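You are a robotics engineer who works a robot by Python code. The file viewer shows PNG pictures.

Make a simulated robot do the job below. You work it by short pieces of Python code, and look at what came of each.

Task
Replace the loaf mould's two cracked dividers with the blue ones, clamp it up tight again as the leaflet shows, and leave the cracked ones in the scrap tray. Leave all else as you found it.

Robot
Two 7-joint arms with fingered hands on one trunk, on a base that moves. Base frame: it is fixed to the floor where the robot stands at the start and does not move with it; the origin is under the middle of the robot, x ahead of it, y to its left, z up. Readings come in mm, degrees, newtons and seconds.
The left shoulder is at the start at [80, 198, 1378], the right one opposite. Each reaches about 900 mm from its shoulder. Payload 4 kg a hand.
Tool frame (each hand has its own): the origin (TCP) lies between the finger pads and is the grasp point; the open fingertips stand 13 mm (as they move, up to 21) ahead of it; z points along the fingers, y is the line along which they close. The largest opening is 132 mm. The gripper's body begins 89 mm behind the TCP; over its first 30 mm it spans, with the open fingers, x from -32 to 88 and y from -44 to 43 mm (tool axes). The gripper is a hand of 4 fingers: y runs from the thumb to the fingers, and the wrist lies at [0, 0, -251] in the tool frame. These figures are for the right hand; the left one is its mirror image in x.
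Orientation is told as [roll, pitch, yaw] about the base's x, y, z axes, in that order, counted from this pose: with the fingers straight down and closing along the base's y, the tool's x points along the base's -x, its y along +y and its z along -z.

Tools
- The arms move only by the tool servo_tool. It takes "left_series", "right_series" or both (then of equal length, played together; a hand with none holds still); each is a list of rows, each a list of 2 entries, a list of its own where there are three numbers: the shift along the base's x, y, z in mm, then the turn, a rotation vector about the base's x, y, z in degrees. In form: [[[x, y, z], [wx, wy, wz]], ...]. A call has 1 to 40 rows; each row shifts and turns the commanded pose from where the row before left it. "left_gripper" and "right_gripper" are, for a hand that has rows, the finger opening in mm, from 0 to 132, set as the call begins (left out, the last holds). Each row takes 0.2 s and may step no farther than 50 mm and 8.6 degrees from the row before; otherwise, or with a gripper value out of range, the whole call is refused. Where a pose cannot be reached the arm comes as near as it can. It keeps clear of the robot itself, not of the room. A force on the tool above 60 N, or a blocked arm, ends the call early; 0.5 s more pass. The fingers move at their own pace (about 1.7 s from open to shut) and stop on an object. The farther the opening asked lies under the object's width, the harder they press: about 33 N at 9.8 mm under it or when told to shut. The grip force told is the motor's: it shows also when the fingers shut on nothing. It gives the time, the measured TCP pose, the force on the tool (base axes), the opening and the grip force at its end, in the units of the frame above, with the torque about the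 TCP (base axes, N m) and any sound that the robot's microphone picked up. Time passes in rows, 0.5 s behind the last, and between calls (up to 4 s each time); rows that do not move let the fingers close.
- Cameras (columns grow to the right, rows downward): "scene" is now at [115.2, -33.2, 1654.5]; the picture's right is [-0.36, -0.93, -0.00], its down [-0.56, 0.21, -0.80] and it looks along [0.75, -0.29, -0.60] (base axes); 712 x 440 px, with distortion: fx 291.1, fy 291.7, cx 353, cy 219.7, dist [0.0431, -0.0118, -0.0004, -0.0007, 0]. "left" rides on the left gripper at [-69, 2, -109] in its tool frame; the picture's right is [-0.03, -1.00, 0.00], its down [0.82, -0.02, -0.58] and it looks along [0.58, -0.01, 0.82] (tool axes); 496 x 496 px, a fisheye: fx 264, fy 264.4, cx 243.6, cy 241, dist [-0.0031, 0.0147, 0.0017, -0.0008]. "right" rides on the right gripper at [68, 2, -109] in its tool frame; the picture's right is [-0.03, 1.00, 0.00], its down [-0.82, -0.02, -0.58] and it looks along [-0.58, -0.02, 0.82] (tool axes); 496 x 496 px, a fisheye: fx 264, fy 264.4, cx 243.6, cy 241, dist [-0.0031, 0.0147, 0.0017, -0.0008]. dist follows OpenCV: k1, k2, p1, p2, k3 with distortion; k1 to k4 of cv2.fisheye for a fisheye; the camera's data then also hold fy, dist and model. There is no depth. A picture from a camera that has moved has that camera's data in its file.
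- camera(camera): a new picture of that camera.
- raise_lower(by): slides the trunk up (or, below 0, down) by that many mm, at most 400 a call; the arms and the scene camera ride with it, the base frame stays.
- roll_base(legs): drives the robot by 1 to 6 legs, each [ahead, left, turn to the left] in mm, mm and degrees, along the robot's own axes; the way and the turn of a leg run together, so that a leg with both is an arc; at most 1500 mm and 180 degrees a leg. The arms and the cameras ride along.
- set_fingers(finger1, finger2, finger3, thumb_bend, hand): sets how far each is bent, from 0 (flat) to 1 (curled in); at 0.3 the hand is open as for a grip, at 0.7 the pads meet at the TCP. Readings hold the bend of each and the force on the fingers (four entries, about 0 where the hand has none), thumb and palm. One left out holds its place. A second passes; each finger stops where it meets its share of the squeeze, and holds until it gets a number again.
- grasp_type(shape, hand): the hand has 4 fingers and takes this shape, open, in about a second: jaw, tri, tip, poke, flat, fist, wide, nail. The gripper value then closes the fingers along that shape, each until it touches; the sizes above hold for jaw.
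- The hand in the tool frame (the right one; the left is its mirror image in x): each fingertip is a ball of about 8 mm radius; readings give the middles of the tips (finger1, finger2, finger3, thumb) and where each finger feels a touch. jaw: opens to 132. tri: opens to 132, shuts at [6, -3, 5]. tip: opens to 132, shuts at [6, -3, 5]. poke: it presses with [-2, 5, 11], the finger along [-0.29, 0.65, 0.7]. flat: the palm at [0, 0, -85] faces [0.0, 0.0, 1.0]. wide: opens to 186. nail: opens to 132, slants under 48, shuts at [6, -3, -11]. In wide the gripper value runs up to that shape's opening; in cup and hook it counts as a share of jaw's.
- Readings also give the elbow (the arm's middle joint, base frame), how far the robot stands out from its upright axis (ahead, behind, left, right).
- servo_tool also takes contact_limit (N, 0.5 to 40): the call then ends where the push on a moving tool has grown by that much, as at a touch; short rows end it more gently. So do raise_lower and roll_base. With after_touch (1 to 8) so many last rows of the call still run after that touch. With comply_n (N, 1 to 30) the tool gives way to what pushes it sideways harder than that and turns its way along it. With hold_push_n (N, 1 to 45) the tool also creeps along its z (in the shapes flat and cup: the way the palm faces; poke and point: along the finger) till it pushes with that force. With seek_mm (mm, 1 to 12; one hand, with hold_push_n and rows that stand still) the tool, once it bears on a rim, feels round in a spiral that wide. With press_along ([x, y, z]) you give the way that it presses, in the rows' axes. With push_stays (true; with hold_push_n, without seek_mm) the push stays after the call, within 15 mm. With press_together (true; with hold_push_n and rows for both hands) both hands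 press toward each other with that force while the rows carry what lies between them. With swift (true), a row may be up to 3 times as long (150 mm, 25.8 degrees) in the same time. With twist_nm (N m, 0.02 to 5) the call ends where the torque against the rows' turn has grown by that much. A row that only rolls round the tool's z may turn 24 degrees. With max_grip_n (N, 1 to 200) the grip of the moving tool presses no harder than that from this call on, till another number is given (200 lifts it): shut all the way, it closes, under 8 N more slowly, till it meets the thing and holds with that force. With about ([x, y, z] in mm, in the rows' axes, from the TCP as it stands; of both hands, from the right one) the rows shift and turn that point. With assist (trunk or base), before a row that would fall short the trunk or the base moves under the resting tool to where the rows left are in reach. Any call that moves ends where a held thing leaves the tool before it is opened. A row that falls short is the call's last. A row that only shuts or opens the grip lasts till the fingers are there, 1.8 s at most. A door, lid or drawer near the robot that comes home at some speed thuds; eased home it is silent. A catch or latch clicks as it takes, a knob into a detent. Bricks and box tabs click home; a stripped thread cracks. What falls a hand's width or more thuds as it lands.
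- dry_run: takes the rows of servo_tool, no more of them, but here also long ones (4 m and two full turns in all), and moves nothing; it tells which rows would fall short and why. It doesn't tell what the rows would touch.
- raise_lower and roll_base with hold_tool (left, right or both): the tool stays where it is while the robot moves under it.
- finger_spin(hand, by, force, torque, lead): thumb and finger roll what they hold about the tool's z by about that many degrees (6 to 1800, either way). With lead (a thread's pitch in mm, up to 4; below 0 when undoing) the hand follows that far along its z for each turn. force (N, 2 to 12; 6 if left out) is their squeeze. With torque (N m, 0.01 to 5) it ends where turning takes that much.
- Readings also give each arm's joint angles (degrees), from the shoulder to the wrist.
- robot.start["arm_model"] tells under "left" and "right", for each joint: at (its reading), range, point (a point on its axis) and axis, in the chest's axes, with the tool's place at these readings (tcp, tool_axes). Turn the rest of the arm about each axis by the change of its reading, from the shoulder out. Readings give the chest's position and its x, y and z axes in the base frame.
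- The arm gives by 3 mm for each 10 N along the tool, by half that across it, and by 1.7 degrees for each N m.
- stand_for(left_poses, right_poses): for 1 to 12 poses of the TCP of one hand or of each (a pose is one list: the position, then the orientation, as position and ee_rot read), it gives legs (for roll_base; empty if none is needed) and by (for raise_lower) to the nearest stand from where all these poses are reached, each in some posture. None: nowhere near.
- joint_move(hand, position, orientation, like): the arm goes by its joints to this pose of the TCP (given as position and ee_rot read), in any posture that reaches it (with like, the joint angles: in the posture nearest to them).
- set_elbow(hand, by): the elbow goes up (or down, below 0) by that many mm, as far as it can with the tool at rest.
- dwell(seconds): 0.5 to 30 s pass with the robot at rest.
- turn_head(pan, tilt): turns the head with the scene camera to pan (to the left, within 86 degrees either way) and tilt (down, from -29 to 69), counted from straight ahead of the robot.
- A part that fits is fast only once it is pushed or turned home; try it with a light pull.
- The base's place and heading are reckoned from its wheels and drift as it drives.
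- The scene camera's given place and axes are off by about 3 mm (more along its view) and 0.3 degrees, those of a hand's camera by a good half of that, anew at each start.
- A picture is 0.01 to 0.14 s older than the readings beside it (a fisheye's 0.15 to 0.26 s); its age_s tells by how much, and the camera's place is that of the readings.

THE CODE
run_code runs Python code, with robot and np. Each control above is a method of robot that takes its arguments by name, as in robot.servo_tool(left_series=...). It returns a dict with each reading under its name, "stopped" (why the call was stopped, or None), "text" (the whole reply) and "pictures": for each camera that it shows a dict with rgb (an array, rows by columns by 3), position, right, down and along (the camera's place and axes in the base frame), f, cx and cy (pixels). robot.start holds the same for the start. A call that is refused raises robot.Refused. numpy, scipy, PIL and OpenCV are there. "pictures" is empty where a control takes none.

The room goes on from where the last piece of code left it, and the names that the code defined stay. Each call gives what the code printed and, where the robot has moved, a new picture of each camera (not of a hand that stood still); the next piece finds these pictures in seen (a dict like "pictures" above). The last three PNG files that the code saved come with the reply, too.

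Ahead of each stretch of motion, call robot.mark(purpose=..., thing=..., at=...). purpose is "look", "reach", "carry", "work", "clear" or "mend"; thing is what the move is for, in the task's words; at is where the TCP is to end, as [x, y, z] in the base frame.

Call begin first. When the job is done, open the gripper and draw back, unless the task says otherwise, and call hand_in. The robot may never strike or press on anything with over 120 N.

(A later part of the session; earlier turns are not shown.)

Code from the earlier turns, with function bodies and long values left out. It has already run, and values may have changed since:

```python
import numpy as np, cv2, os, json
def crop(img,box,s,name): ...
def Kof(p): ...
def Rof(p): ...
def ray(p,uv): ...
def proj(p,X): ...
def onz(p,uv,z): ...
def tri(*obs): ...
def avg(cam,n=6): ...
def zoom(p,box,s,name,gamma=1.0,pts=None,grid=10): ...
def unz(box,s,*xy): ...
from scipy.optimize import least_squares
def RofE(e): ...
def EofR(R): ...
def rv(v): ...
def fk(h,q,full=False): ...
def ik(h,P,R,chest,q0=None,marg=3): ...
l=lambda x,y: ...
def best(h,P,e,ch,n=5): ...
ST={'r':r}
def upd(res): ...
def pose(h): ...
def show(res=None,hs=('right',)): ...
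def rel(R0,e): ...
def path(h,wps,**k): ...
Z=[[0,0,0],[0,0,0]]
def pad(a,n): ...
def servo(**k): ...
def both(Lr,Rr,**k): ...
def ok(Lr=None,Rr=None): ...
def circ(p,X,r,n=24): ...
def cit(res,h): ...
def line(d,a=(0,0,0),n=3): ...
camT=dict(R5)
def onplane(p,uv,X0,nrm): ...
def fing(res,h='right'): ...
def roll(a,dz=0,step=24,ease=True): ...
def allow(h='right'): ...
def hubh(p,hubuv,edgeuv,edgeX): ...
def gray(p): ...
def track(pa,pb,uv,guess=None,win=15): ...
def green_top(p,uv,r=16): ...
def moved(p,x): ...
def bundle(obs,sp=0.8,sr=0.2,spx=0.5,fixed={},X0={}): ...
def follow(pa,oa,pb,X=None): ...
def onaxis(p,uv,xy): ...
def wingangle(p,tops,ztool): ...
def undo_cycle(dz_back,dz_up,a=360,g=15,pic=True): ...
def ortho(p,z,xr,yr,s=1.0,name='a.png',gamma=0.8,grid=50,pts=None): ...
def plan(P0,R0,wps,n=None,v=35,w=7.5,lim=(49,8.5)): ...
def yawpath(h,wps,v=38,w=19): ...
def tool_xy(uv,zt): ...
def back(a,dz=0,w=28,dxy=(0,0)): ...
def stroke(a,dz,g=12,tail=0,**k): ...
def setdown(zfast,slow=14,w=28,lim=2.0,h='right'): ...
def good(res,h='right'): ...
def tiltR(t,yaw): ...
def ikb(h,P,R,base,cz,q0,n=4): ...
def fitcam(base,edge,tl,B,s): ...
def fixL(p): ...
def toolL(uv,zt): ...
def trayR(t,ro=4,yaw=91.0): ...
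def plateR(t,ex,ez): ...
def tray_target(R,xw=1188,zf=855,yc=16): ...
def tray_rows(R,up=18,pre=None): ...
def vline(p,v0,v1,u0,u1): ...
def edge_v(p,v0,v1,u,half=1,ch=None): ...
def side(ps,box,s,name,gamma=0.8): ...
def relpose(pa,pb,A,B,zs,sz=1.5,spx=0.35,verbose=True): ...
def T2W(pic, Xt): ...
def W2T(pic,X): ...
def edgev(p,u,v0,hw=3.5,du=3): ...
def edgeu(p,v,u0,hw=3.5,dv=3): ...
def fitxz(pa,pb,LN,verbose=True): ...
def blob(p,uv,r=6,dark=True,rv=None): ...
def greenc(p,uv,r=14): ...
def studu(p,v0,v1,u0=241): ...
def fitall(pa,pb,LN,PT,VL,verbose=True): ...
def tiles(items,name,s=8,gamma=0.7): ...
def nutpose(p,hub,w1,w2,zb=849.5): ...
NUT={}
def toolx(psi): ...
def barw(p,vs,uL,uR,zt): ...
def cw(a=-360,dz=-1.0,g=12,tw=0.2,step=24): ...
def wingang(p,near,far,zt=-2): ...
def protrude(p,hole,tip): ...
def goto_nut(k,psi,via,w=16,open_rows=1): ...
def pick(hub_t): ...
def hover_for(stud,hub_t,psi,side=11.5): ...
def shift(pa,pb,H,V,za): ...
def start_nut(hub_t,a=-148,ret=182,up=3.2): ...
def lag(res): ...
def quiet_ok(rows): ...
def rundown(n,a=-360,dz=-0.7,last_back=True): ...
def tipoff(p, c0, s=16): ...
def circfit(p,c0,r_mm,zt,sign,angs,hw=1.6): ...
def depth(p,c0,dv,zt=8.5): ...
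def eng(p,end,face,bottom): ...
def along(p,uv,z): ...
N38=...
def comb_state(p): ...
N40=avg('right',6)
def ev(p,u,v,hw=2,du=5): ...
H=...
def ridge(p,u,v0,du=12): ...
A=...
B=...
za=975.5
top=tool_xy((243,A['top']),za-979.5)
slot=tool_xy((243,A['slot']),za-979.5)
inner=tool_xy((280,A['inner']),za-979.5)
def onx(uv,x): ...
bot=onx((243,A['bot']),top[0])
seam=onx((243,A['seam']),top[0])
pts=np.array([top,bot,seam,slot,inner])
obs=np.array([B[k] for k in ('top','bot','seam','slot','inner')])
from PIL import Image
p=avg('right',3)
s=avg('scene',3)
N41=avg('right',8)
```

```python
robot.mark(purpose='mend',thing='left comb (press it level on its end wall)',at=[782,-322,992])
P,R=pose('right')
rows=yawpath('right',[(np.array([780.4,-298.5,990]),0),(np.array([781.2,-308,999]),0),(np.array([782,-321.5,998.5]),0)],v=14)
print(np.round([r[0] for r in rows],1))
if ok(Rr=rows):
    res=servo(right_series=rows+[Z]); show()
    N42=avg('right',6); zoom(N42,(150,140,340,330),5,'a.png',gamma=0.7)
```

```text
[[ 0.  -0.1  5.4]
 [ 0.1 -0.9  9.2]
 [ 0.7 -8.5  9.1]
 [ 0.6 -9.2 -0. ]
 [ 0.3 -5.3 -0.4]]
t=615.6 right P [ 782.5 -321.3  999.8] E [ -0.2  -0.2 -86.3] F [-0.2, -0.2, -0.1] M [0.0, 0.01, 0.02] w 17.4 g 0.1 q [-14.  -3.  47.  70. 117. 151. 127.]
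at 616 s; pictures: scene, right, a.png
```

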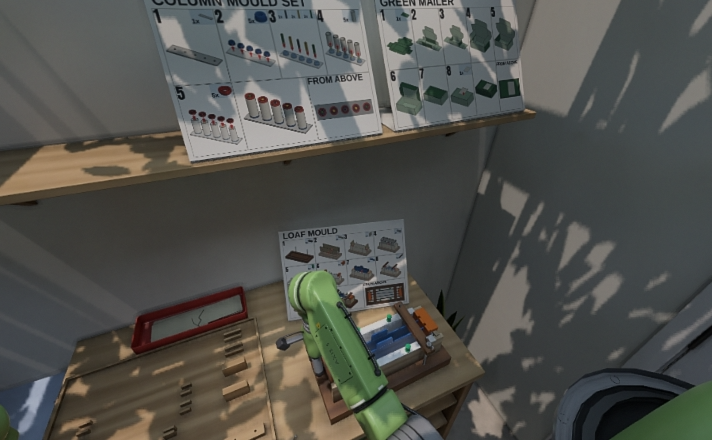

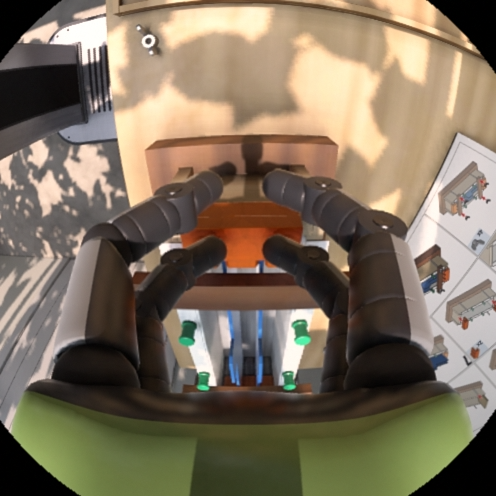

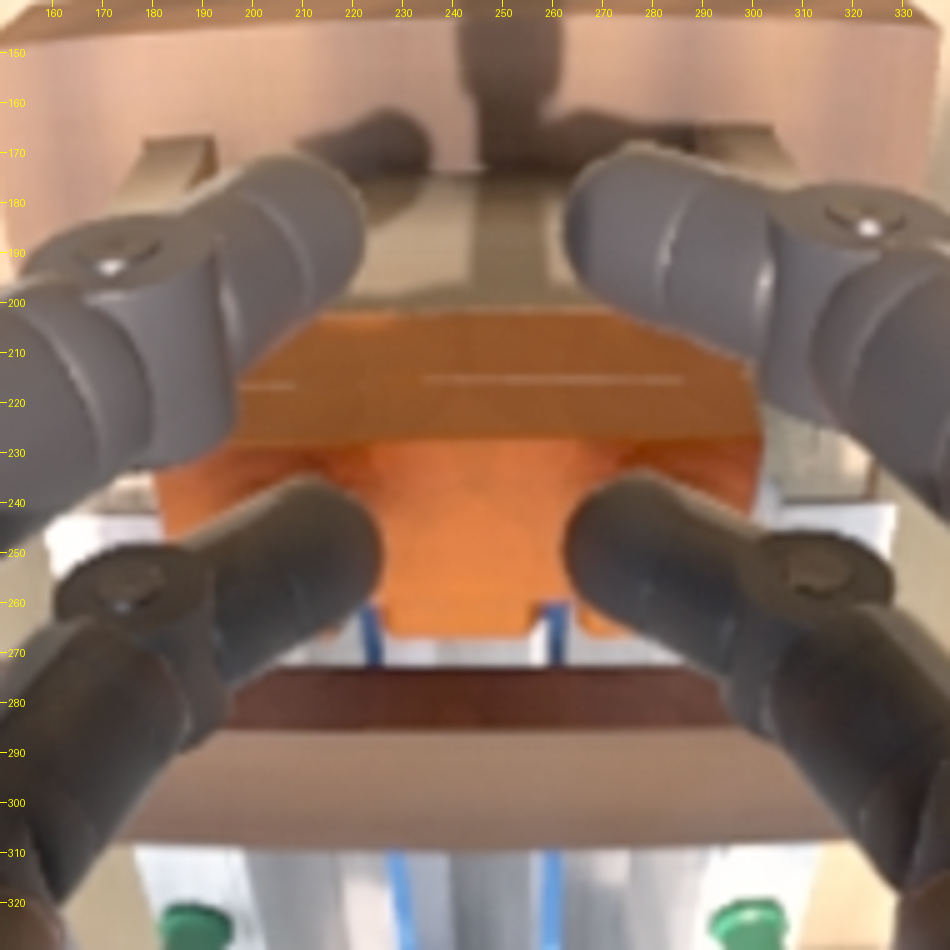

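```python
P,R=pose('right')
e=[edgev(N42,244,v)[0] for v in (201.5,227,266.5)]
print(e, tool_xy((244,e[1]),P[2]-981.5), tool_xy((244,e[2]),P[2]-977.5))
res=servo(right_series=[[[0,0,-3],[0,0,0]]]+[[[0,0,-1],[0,0,0]]]*7,contact_limit=2.5); show(); fing(res)
N43=avg('right',6); zoom(N43,(150,140,340,330),5,'a.png',gamma=0.7)
```

```text
[np.float64(202.1607514025016), np.float64(227.61365038962578), np.float64(267.2672689454672)] [-12.06   0.41  18.3 ] [-45.37  -0.42  22.3 ]
t=617.6 right P [ 781.4 -321.5  993.2] E [ -0.3  -0.2 -86.3] F [-0.1, -0.3, 0.9] M [0.01, 0.05, -0.01] w 17.0 g 0.0 q [-14.  -3.  45.  71. 118. 150. 128.] STOP:stopped in row 8 (right hand): the force on the tool changed by as much as was asked; the commanded pose now lies on the row's line, as far along as the tool got
 tips [[17.2, 16.9, 5.0], [-17.7, 17.6, 4.5], [-19.2, -17.4, 4.8], [19.0, -17.8, 4.8]] ff [0.0, 0.1, 0.4, 0.1, 0.1, 0.1] touch [None, None, [-15.7, -16.1, 15.2], None]
at 618 s; pictures: scene, right, a.png
```

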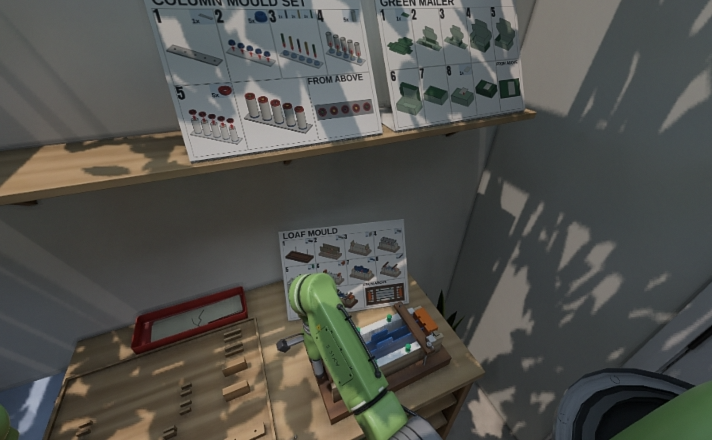

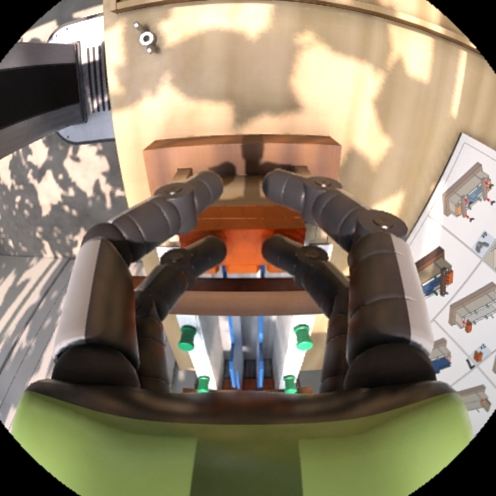

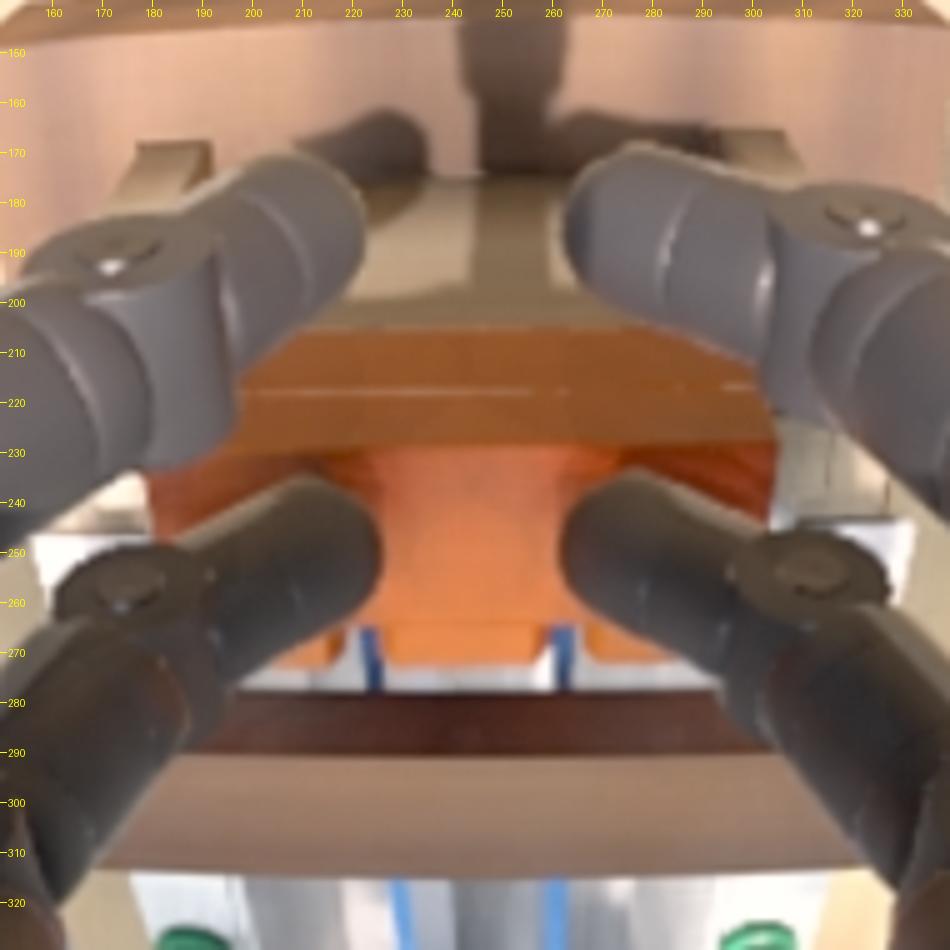

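```python
def combfit(pic,zT,vs,u=244):
    vb,vt,vs_=[edgev(pic,u,v,2.5,4)[0] for v in vs[:2]]+[vs[2]]
    return vb,vt,vs_
# reference flat: N38
def ray2(v):
    a=tool_xy((244,v),0); b=tool_xy((244,v),50); return np.array([a[0],0.]),np.array([b[0]-a[0],50.])/50
def vof(x,z):
    from scipy.optimize import brentq
    return brentq(lambda v: tool_xy((244,v),z)[0]-x,100,400)
zT=975.1
vb,vt=edgev(N38,244,248,2.5,4)[0],edgev(N38,244,278.4,2.5,4)[0]; 
vsl=np.mean([edgev(N38,u,308.2,2,1)[0] for u in (222,263)]); vte=edgev(N38,244,315,2.5,4)[0]
xt=tool_xy((244,vt),zT-979.5)[0]; o,d=ray2(vb); zb=(xt-o[0])/d[0]; Hf=zb-(zT-979.5); D=xt-tool_xy((244,vsl),zT-979.5)[0]; D2=xt-tool_xy((244,vte),zT-979.5)[0]
print('ref',vb,vt,vsl,vte,xt,Hf,D,D2)
def fitc(pic,zT,g):
    vb=edgev(pic,244,g[0],2.5,4)[0]; vt=edgev(pic,244,g[1],2.5,4)[0]; vs=np.mean([edgev(pic,u,g[2],2,1)[0] for u in g[3]])
    out=[]
    for ztop in (979.5,980.5,981.5):
        def f(q):
            x,a=q; z=zT-ztop; c,s=np.cos(a),np.sin(a)
            return [vof(x,z)-vt, vof(x+Hf*s,z+Hf*c)-vb, vof(x-D*c,z+D*s)-vs]
        s=least_squares(f,[-12 if zT>985 else -33,0]); out.append((ztop,round(s.x[0],1),round(np.degrees(s.x[1]),1),s.fun.round(1)))
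    print(round(vb,1),round(vt,1),round(vs,1),out)
fitc(N41,975.1,(252,285.7,311.5,(222,262)))
fitc(N42,999.8,(202,227.6,260.3,(224,261)))
fitc(N43,993.2,(205,228.5,264.7,(224,262)))
```

```text
ref 248.39135589044497 278.414312766023 308.2916760912259 318.0621105489977 -30.215400601832783 27.17115818744951 25.195492262565168 34.937225061965236
252.1 285.9 311.9 [(979.5, np.float64(-35.9), np.float64(5.1), array([-0.1,  0.6, -0.6])), (980.5, np.float64(-34.9), np.float64(5.1), array([-0.1,  0.4, -0.3])), (981.5, np.float64(-34.0), np.float64(5.1), array([-0. ,  0.1, -0.1]))]
202.2 227.6 259.0 [(979.5, np.float64(-13.4), np.float64(5.5), array([ 0. ,  0.3, -0.3])), (980.5, np.float64(-12.7), np.float64(5.5), array([ 0. ,  0.1, -0.1])), (981.5, np.float64(-12.1), np.float64(5.5), array([-0. , -0.1,  0.1]))]
205.9 229.0 264.8 [(979.5, np.float64(-10.1), np.float64(-0.4), array([ 0.1,  0.4, -0.6])), (980.5, np.float64(-9.4), np.float64(-0.4), array([ 0.1,  0.3, -0.4])), (981.5, np.float64(-8.8), np.float64(-0.5), array([ 0. ,  0.1, -0.1]))]
at 618 s; pictures: none, as the robot has not moved
```

```python
def rel(pic,zT,vt0,vb0,ztop=979.5):
    vt=edgev(pic,244,vt0,2.5,4)[0]; vb=np.mean([edgev(pic,u,vb0,2.5,4)[0] for u in (236,250)])
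    xc=tool_xy((244,vt),zT-ztop)[0]; xb=tool_xy((244,vb),zT-980.4)[0]
    return round(vt,1),round(vb,1),round(xc,1),round(xb,1),round(xc-xb,1)
print('N38',rel(N38,975.1,278.4,332.5)); print('N41',rel(N41,975.1,285.7,332.7,981.5)); print('N42',rel(N42,999.8,227.6,285.5,981.5)); print('N43',rel(N43,993.2,228.5,290.7))
# against the mould itself: base line of the end wall / the liner's end edge
for nm,pic,zT,v0 in (('N38',N38,975.1,208.5),('N43',N43,993.2,175)):
    v=edgev(pic,252 if nm=='N43' else 244,v0,3,3)[0]; print(nm,v,[round(tool_xy((244,v),zT-z)[0],1) for z in (870,880,890)])
```

```text
N38 (np.float64(278.4), np.float64(333.0), np.float64(-30.2), np.float64(-80.6), np.float64(50.4))
N41 (np.float64(285.9), np.float64(333.6), np.float64(-34.0), np.float64(-81.5), np.float64(47.5))
N42 (np.float64(227.6), np.float64(285.9), np.float64(-12.1), np.float64(-59.8), np.float64(47.8))
N43 (np.float64(229.0), np.float64(291.1), np.float64(-10.0), np.float64(-58.1), np.float64(48.1))
N38 209.91356509897022 [np.float64(-47.8), np.float64(-42.4), np.float64(-36.9)]
N43 175.43228416540063 [np.float64(-20.8), np.float64(-17.0), np.float64(-13.1)]
at 618 s; pictures: none, as the robot has not moved
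```

```python
robot.mark(purpose='clear',thing='left comb',at=[779,-315,1006])
res=servo(right_series=[[[0,0,4],[0,0,0]],[[-1,3,6],[0,0,0]],[[-1,3,3],[0,0,0]],Z]); show()
N44=avg('right',8); zoom(N44,(150,140,340,330),5,'a.png',gamma=0.7)
print(NUT['d2'])
```

```text
t=618.6 right P [ 779.4 -315.4 1005.4] E [ -0.2  -0.2 -86.4] F [-0.6, 0.4, -0.2] M [-0.02, 0.01, 0.01] w 17.0 g 0.1 q [-14.  -4.  49.  70. 116. 153. 126.] 
(array([ 691.1 , -211.95,  858.8 ]), np.float64(-64.716878266066), array([ 0.1 , -0.15,  9.7 ]), np.float64(27.034610805373376))
at 619 s; pictures: scene, right, a.png
```

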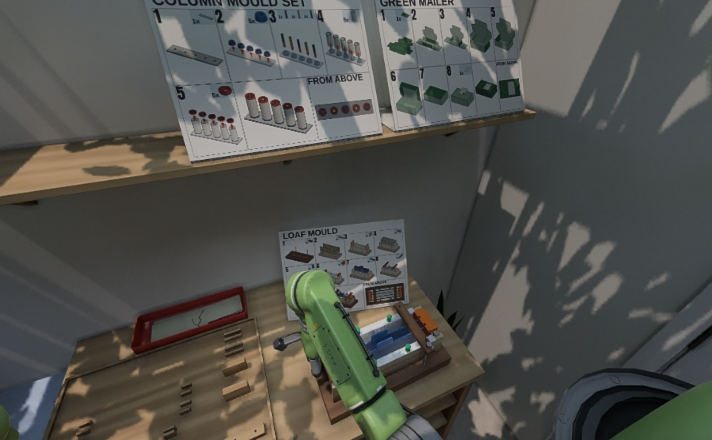

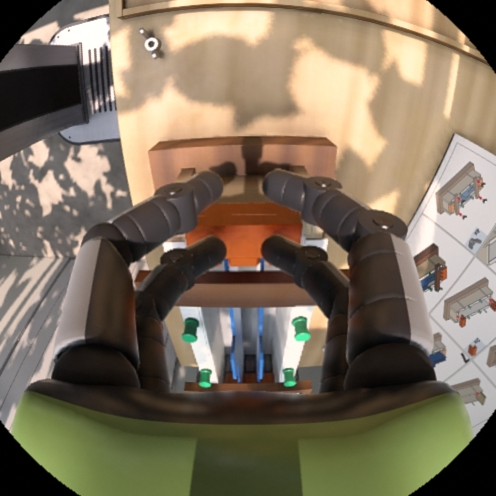

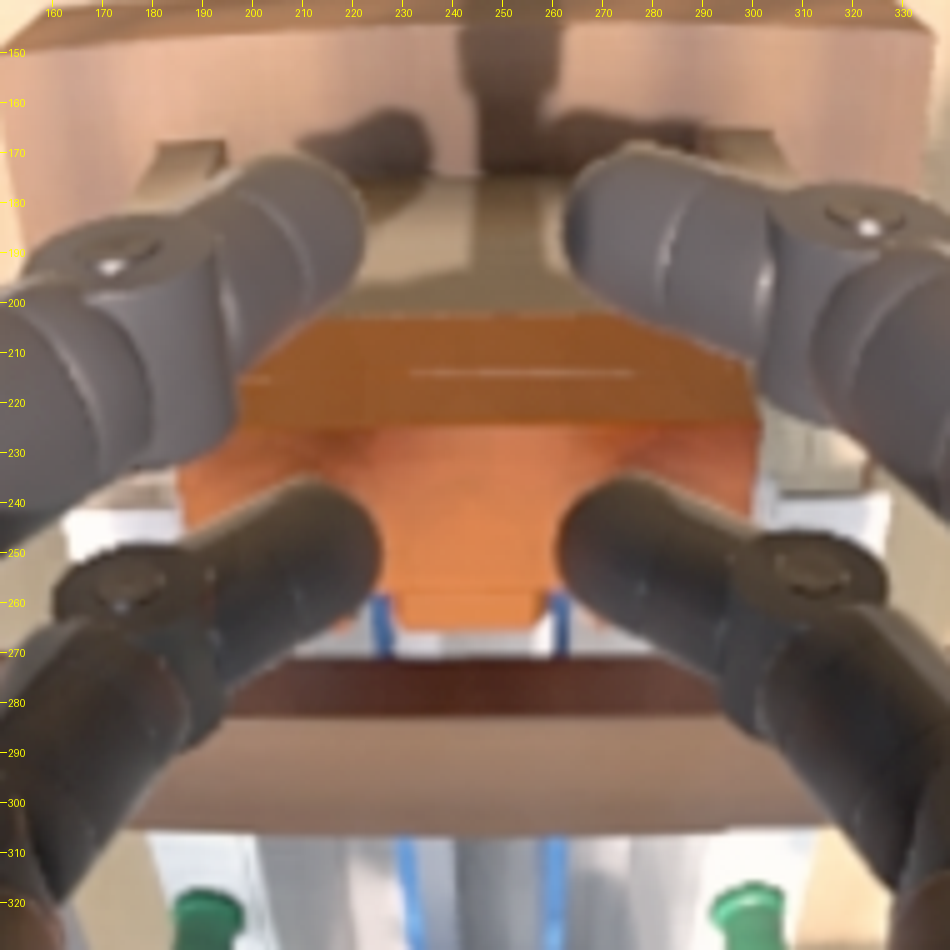

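```python
fitc(N44,1005.4,(202.5,224.8,257.5,(226,262))); print(rel(N44,1005.4,224.8,283))
zoom(N44,(125,20,180,70),14,'a.png')
hub=NUT['d2'][0]
for psi in (-64.7,115.3):
    tg=hub+5.7*toolx(psi); tg[2]=888; print(psi,tg)
P,R=pose('right'); psi=-64.7
tg=hub+5.7*toolx(psi); tg[2]=888
rows=yawpath('right',[(np.array([745,-270,1003]),8),(np.array([703,-218,960]),18),(tg,psi+86.4)],v=38)
print(np.round([r[0]+r[1] for r in rows],1)); print(robot.dry_run(right_series=rows)['text'])
```

```text
202.8 224.8 258.3 [(979.5, np.float64(-15.0), np.float64(1.1), array([ 0.2,  0.7, -1. ])), (980.5, np.float64(-14.4), np.float64(1.1), array([ 0.2,  0.6, -0.8])), (981.5, np.float64(-13.7), np.float64(1.0), array([ 0.1,  0.4, -0.6]))]
(np.float64(224.8), np.float64(283.2), np.float64(-14.9), np.float64(-62.7), np.float64(47.8))
-64.7 [ 688.67 -206.79  888.  ]
115.3 [ 693.54 -217.1   888.  ]
[[ -8.3  11.1  -0.2   0.    0.    1.9]
 [-16.   21.2  -1.1   0.    0.    3.7]
 [-19.2  24.9  -4.5   0.    0.    4.5]
 [-19.6  25.1 -17.6   0.    0.    4.6]
 [-13.8  15.6 -23.4   0.    0.    3.4]
 [ -8.5   7.  -27.9   0.    0.    2.1]
 [ -4.4   3.3 -27.6   0.    0.    1.2]
 [ -0.9   0.5 -15.1   0.    0.    0.3]]
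every row is in reach
right fingertips at the last pose, as now bent (base frame): [[696.0, -183.0, 883.0], [712.0, -215.0, 883.0], [681.0, -230.0, 884.0], [665.0, -197.0, 883.0]]
at 619 s; pictures: scene, a.png
```

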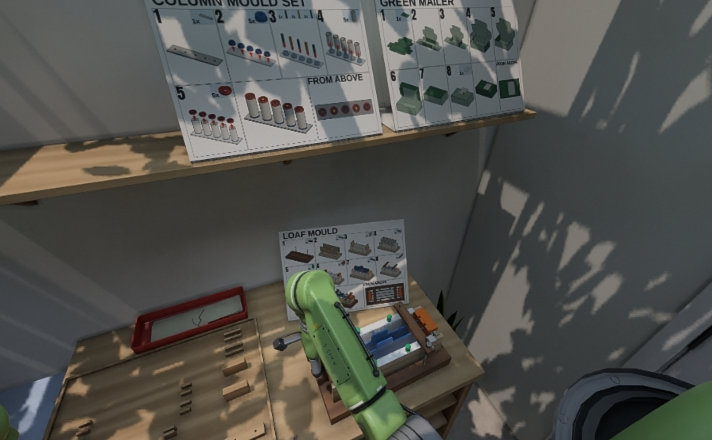

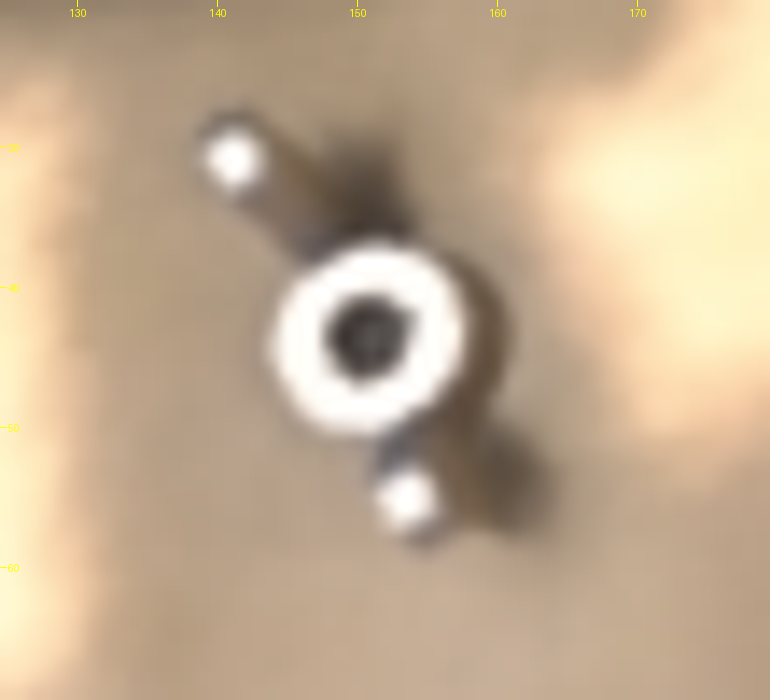

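```python
print(onz(N44,[(150.7,43.5)],858.8), onz(N44,[(141,30.7),(153.4,54.8)],868.5))
zoom(N41,(90,0,260,90),7,'a.png'); zoom(N44,(90,0,260,90),7,'b.png')
```

```text
[[ 689.58 -210.67  858.8 ]] [[ 683.79 -198.5   868.5 ]
 [ 695.31 -223.1   868.5 ]]
at 619 s; pictures: a.png, b.png
```

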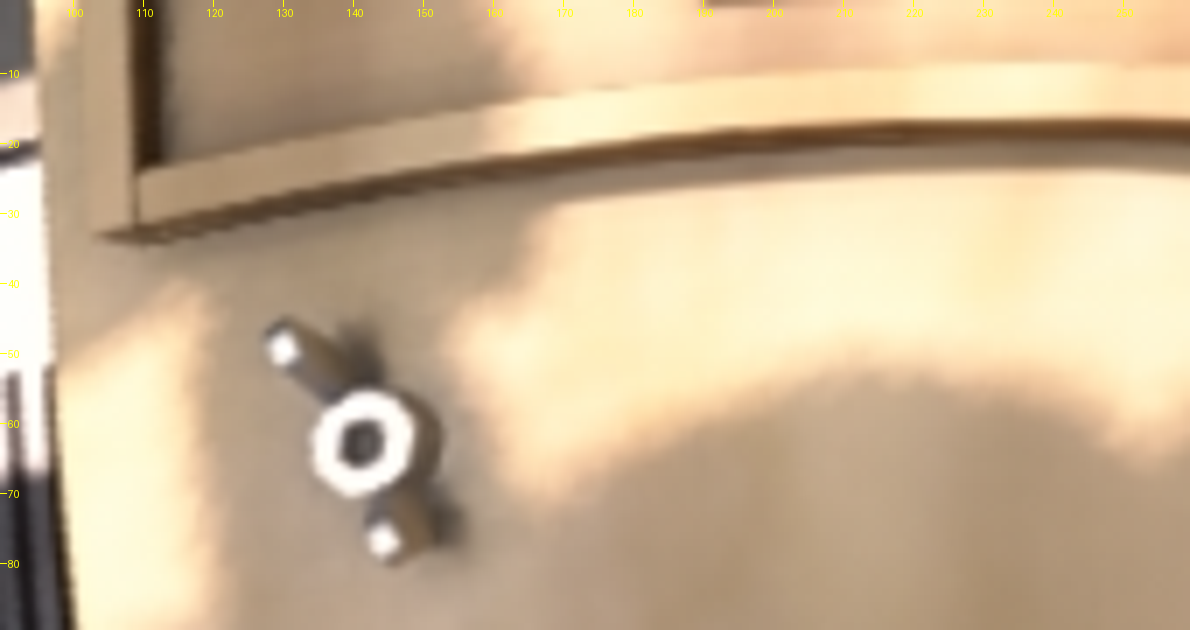

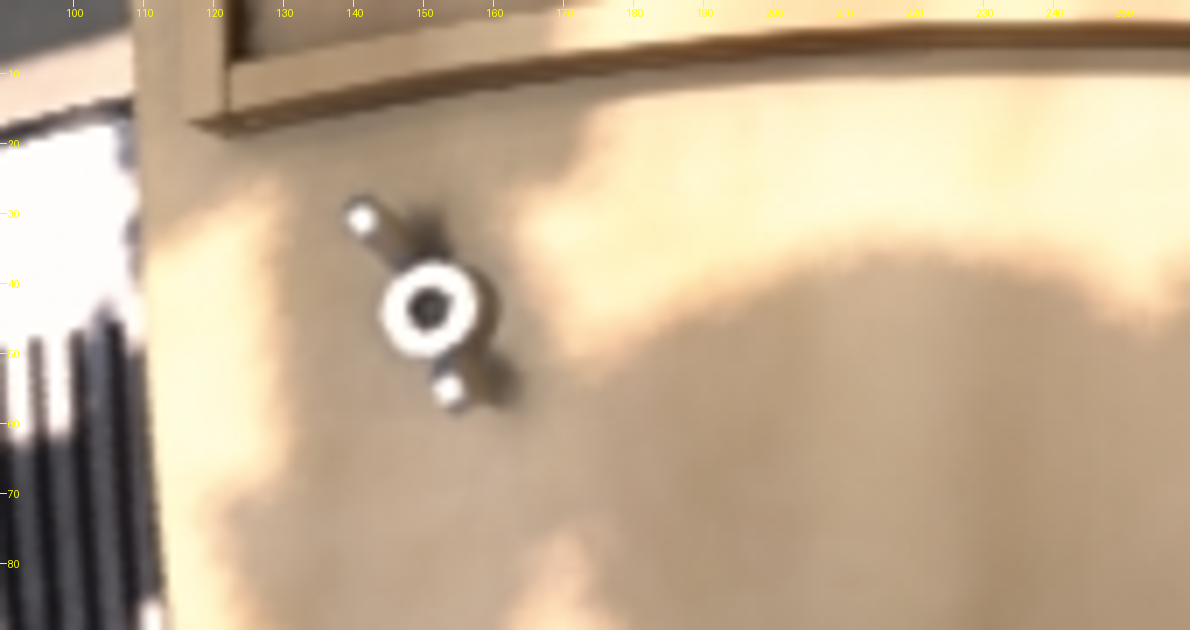

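```python
print('base line',onz(N41,[(112,34.2),(140,28.2),(170,23.5),(220,19.8)],850)); print(onz(N44,[(123,19),(150,13),(180,9),(230,6.2)],850))
for z in (858,862,866): print(z,onz(N41,[(112,31.6),(140,25.4),(170,20.4),(220,16.4)],z))
print(onz(N41,[(141.2,62.6)],858.8))
```

```text
base line [[ 660.2  -178.93  850.  ]
 [ 687.04 -177.85  850.  ]
 [ 713.7  -176.88  850.  ]
 [ 755.31 -175.85  850.  ]]
[[ 657.89 -179.36  850.  ]
 [ 685.84 -177.63  850.  ]
 [ 714.96 -176.87  850.  ]
 [ 760.92 -175.87  850.  ]]
858 [[ 664.24 -178.17  858.  ]
 [ 690.12 -176.99  858.  ]
 [ 715.83 -175.82  858.  ]
 [ 755.97 -174.61  858.  ]]
862 [[ 666.23 -179.03  862.  ]
 [ 691.65 -177.87  862.  ]
 [ 716.92 -176.72  862.  ]
 [ 756.35 -175.53  862.  ]]
866 [[ 668.22 -179.89  866.  ]
 [ 693.19 -178.75  866.  ]
 [ 718.   -177.62  866.  ]
 [ 756.73 -176.45  866.  ]]
[[ 690.93 -210.38  858.8 ]]
at 619 s; pictures: none, as the robot has not moved
```

```python
hub=np.array([690.7,-211.0,858.8]); psi=115.2
tg=hub+5.7*toolx(psi); tg[2]=888
P,R=pose('right'); y0=ST['r']['right_ee_rot'][2]%360
dy=psi-y0
rows=yawpath('right',[(np.array([745,-268,1005]),dy*0.35),(np.array([702,-222,965]),dy*0.8),(np.array([tg[0],tg[1],915]),dy),(tg,dy)],v=34,w=19)
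print(np.round([r[0]+r[1] for r in rows],1))
if ok(Rr=rows):
    robot.mark(purpose='reach',thing='last wing nut',at=[float(tg[0]),float(tg[1]),866])
    res=servo(right_series=rows+[Z],swift=True); show()
    N45=avg('right',6); zoom(N45,(200,160,290,260),10,'a.png')
```

```text
[[ -4.2   6.3  -0.    0.    0.   -6.7]
 [ -8.3  12.1  -0.    0.    0.  -13.3]
 [-10.4  14.3  -0.1   0.    0.  -16.7]
 [-10.3  13.2  -0.2   0.    0.  -16.7]
 [-10.7  12.7  -2.4   0.    0.  -16.7]
 [-11.3  12.8  -7.3   0.    0.  -16.7]
 [-10.7  11.4 -11.    0.    0.  -16.7]
 [ -8.8   8.4 -13.5   0.    0.  -16.7]
 [ -6.5   4.8 -18.2   0.    0.  -18.9]
 [ -4.7   3.  -29.    0.    0.  -18. ]
 [ -0.3   0.2 -23.4   0.    0.   -1.4]
 [  0.    0.  -12.2   0.    0.    0. ]]
right hand would fall short: row 4, 5, 6, 7, 8, 9, 10, 11, 12 (row 4: joint 6, 7 at its end (1 is at the shoulder); short by 5.0 mm and 4.0 degrees; another posture of the arm reaches the last pose; with assist the robot looks for a place from which the rows are in reach)
right fingertips at the last pose, as now bent (base frame): [[686.0, -239.0, 883.0], [670.0, -207.0, 884.0], [701.0, -192.0, 884.0], [717.0, -226.0, 884.0]]
at 619 s; pictures: scene
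```

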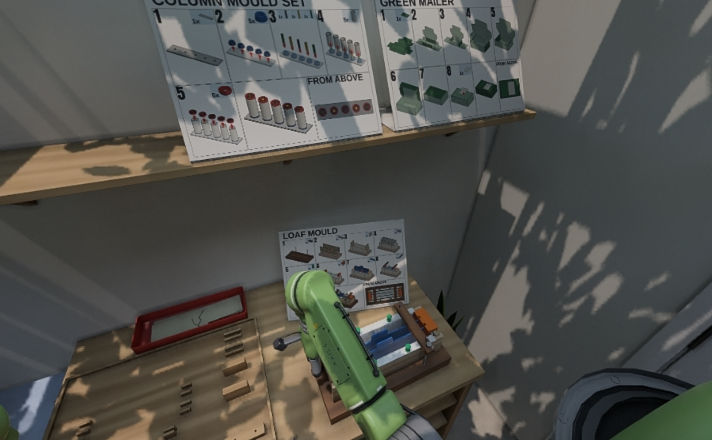

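```python
dy=psi-ST['r']['right_ee_rot'][2]
rows=yawpath('right',[(np.array([745,-268,1005]),dy*0.35),(np.array([702,-222,965]),dy*0.8),(np.array([tg[0],tg[1],915]),dy),(tg,dy)],v=34,w=21)
print(dy,np.round([r[0]+r[1] for r in rows],1))
if ok(Rr=rows):
    robot.mark(purpose='reach',thing='last wing nut',at=[float(tg[0]),float(tg[1]),866])
    res=servo(right_series=rows+[Z],swift=True); show()
    N45=avg('right',6); zoom(N45,(200,160,290,260),10,'a.png')
```

```text
201.60000000000002 [[ -3.8   5.7  -0.    0.    0.    7.7]
 [ -7.5  11.   -0.    0.    0.   15.3]
 [ -9.3  13.1  -0.1   0.    0.   19.1]
 [ -9.3  12.2  -0.2   0.    0.   19.1]
 [ -9.4  11.4  -0.8   0.    0.   19.1]
 [-10.1  11.7  -4.7   0.    0.   19.2]
 [-10.1  11.2  -8.2   0.    0.   19.2]
 [ -9.2   9.5 -10.9   0.    0.   19.2]
 [ -7.4   6.7 -12.6   0.    0.   19.1]
 [ -5.7   4.  -17.5   0.    0.   22.6]
 [ -4.1   2.6 -26.3   0.    0.   20.2]
 [ -0.3   0.2 -23.1   0.    0.    1.8]
 [  0.    0.  -13.    0.    0.    0. ]]
t=621.5 right P [ 693.8 -217.   887.2] E [  0.   -0.1 115.5] F [0.5, -0.1, 0.1] M [0.0, 0.01, -0.01] w 17.0 g 0.0 q [-32. -20.  59.  53. 144. 112. -30.]
at 622 s; pictures: scene, right, a.png
```

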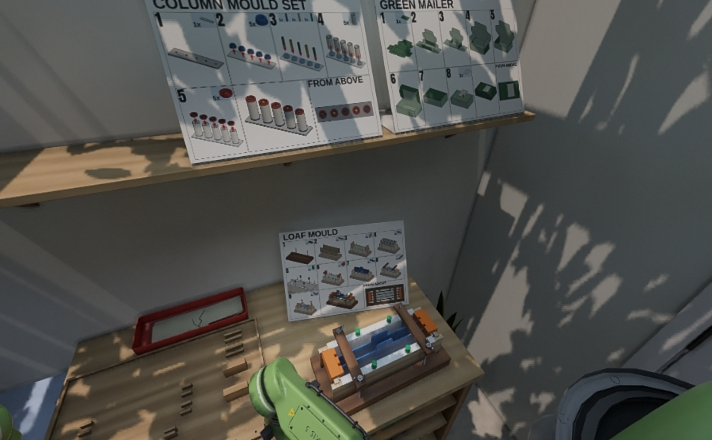

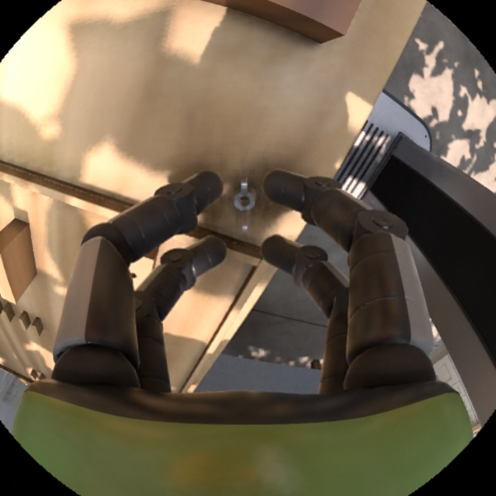

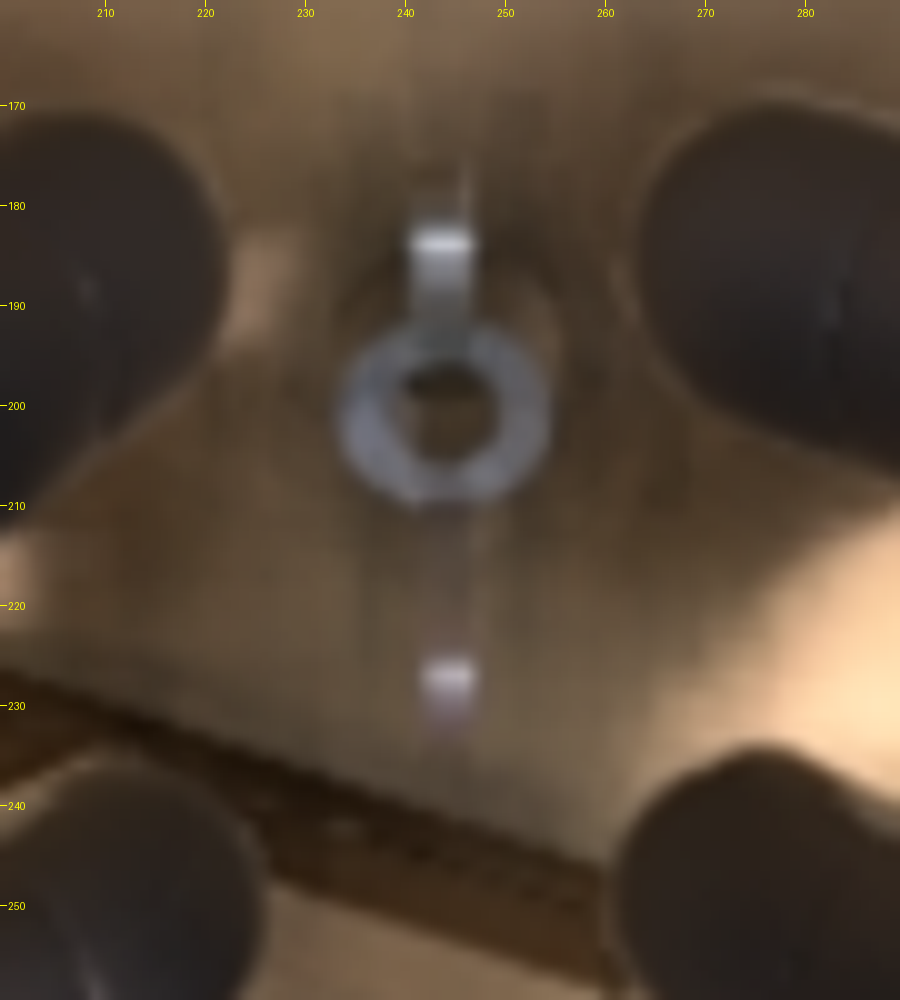

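```python
P,R=pose('right')
hub_t=tool_xy((244.0,200.8),P[2]-858.8); print(hub_t)
res,N46=pick(hub_t); zoom(N46,(200,180,290,280),10,'a.png',gamma=0.8); fing(res)
```

```text
[-0.05  0.73 28.4 ]
t=622.8 right P [ 696.4 -222.   869.1] E [ -0.2  -0.2 115.3] F [-0.6, -0.3, -0.9] M [0.01, -0.01, 0.01] w 17.0 g 0.1 q [-31. -18.  56.  52. 146. 108. -29.] 
 tips [[17.2, 16.9, 5.0], [-17.7, 17.6, 4.5], [-19.2, -17.4, 4.8], [19.0, -17.8, 4.8]] ff [0.0, 0.0, 0.1, 0.0, 0.1, 0.0] touch None
at 623 s; pictures: scene, right, a.png
```

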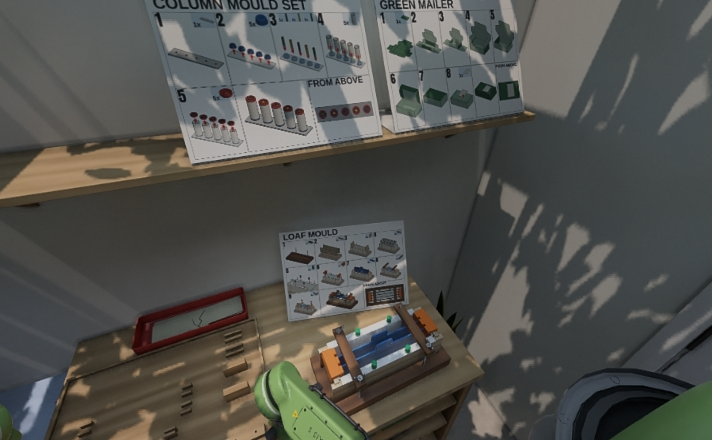

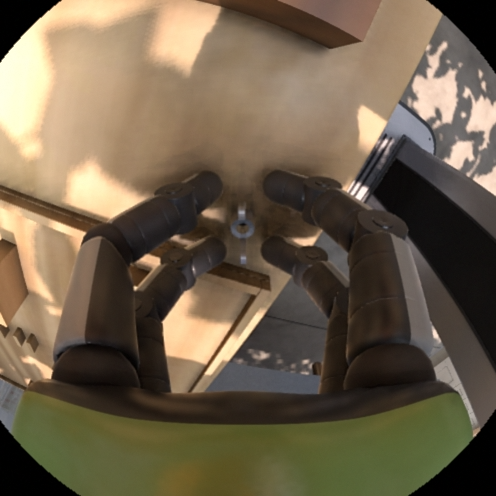

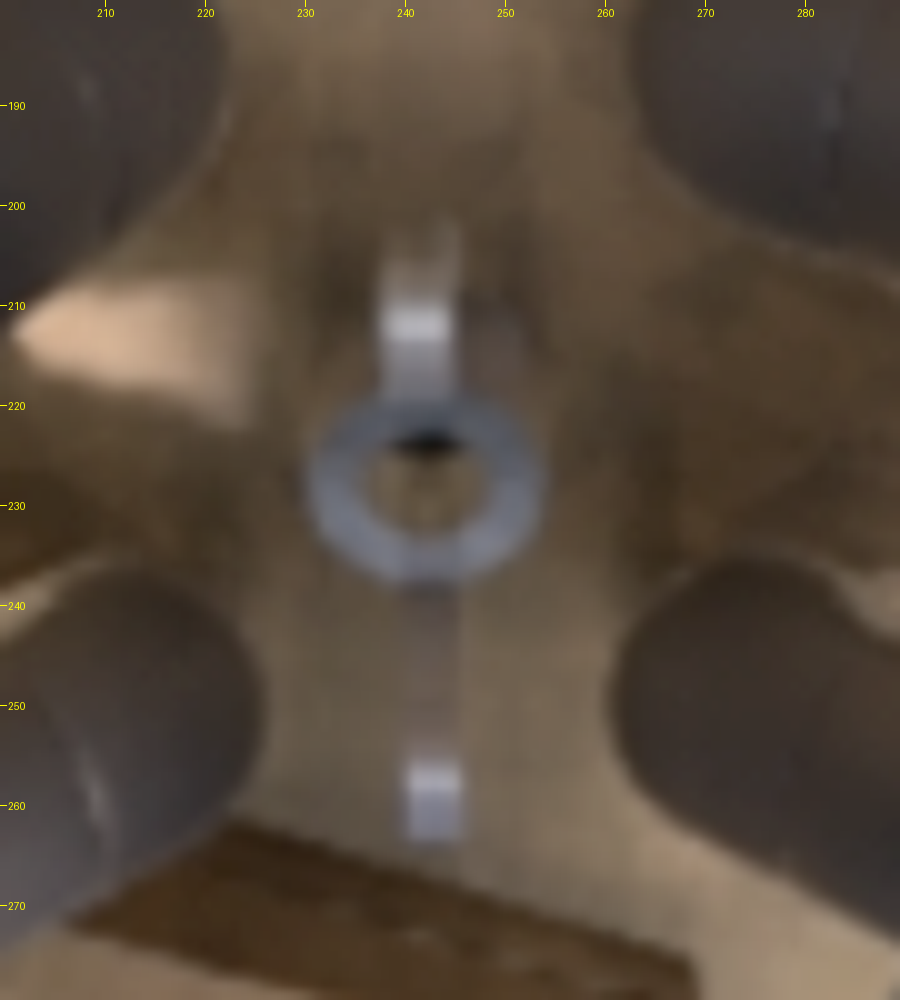

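```python
import cv2
def track(pa,pb,pts,guess,w=7):
    ga=cv2.cvtColor(pa['rgb'],cv2.COLOR_RGB2GRAY); gb=cv2.cvtColor(pb['rgb'],cv2.COLOR_RGB2GRAY)
    a=np.float32(pts).reshape(-1,1,2); b=np.float32(guess).reshape(-1,1,2)
    b,st,er=cv2.calcOpticalFlowPyrLK(ga,gb,a,b,winSize=(2*w+1,2*w+1),maxLevel=0,flags=cv2.OPTFLOW_USE_INITIAL_FLOW)
    return b.reshape(-1,2),er.ravel()
zoom(N45,(290,10,380,70),8,'a.png'); zoom(N46,(290,10,380,70),8,'b.png')
for p,(v,u0,u1),(u,v0,v1) in ((N45,(200.8,233.3,254.7),(238,192.5,209)),(N46,(228.2,230.3,254),(236,220,237))):
    print(edgeu(p,v,u0,2,1)[0],edgeu(p,v,u1,2,1)[0])
for zt in (7,8,9,10,11):
    h=tool_xy((242.2,228.2),zt); print(zt,h,tool_xy((241.3,212),zt-9.7),tool_xy((242.8,257.7),zt-9.7))
print(tool_xy((243.6,183.8),28.4-9.7),tool_xy((244.4,226.9),28.4-9.7))
```

```text
233.73025430197288 254.56774319910954
230.24060218222286 253.8704259507707
7 [-5.23 -0.37  7.  ] [ 9.79 -0.3  -2.7 ] [-17.09  -0.36  -2.7 ]
8 [-5.87 -0.39  8.  ] [ 9.23 -0.32 -1.7 ] [-17.9   -0.39  -1.7 ]
9 [-6.5  -0.41  9.  ] [ 8.68 -0.35 -0.7 ] [-18.71  -0.41  -0.7 ]
10 [-7.14 -0.43 10.  ] [ 8.13 -0.37  0.3 ] [-19.51  -0.44   0.3 ]
11 [-7.78 -0.46 11.  ] [ 7.57 -0.4   1.3 ] [-20.32  -0.46   1.3 ]
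[14.77  0.89 18.7 ] [-11.84   0.65  18.7 ]
at 623 s; pictures: a.png, b.png
```

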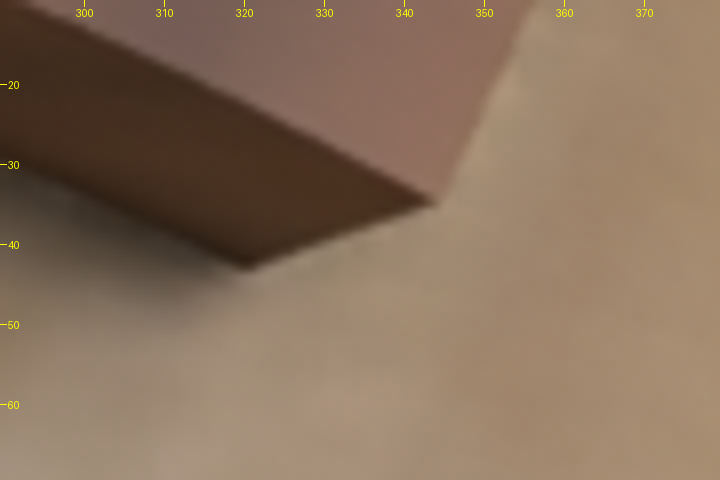

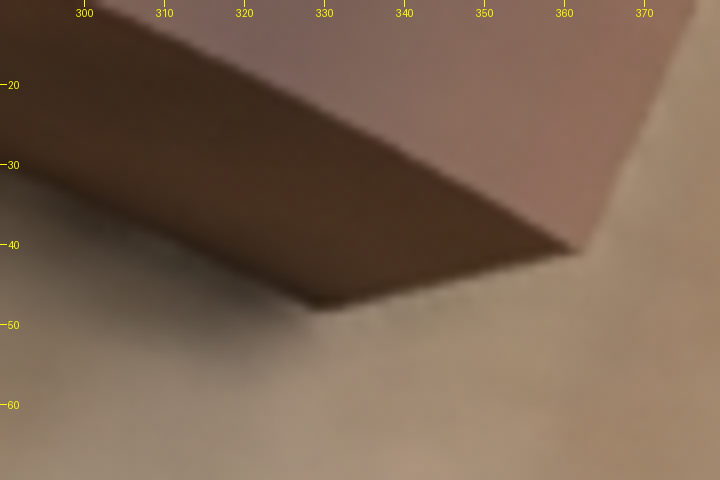

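```python
z0=887.2
A=tool_xy((320.3,43.3),z0-850)
zs=np.arange(865,895,0.5); k=np.argmin([np.linalg.norm(tool_xy((344.7,34.8),z0-z)[:2]-A[:2]) for z in zs]); ztop=zs[k]; print(A,ztop)
def f(x):
    o=[]
    for z,a,b in ((850,(320.3,43.3),(330,48.3)),(ztop,(344.7,34.8),(362.4,41.1)),(858.8,(244.1,200.8),(242.1,228.2))):
        o+=list((tool_xy(b,z0-z-x[2])+x-tool_xy(a,z0-z))[:2])
    return o
s=least_squares(f,[5,0,20]); print(s.x,s.fun.round(2))
```

```text
[89.38 42.57 37.2 ] 886.5
[ 5.09  1.36 21.36] [ 0.18  0.06 -0.07 -0.22 -0.11  0.15]
at 623 s; pictures: none, as the robot has not moved
```

```python
res=servo(right_series=[Z,Z],right_gripper=0,max_grip_n=15); show(); fing(res)
N47=avg('right',6); zoom(N47,(200,180,290,280),10,'a.png',gamma=0.8)
```

```text
t=624.1 right P [ 696.1 -222.1  868.9] E [ -0.2  -0.2 115.3] F [-0.3, 0.3, 0.2] M [-0.02, 0.01, 0.03] w 0.0 g 15.0 q [-31. -18.  56.  52. 146. 108. -29.] 
 tips [[18.3, 6.9, 5.0], [-18.2, 8.1, 5.2], [-17.4, -7.1, 5.0], [19.4, -3.3, 5.0]] ff [0.0, 9.2, 9.2, 0.1, 0.0, 0.1] touch [None, [-18.0, 2.1, 4.8], [-17.8, -1.0, 4.6], None]
at 624 s; pictures: scene, right, a.png
```

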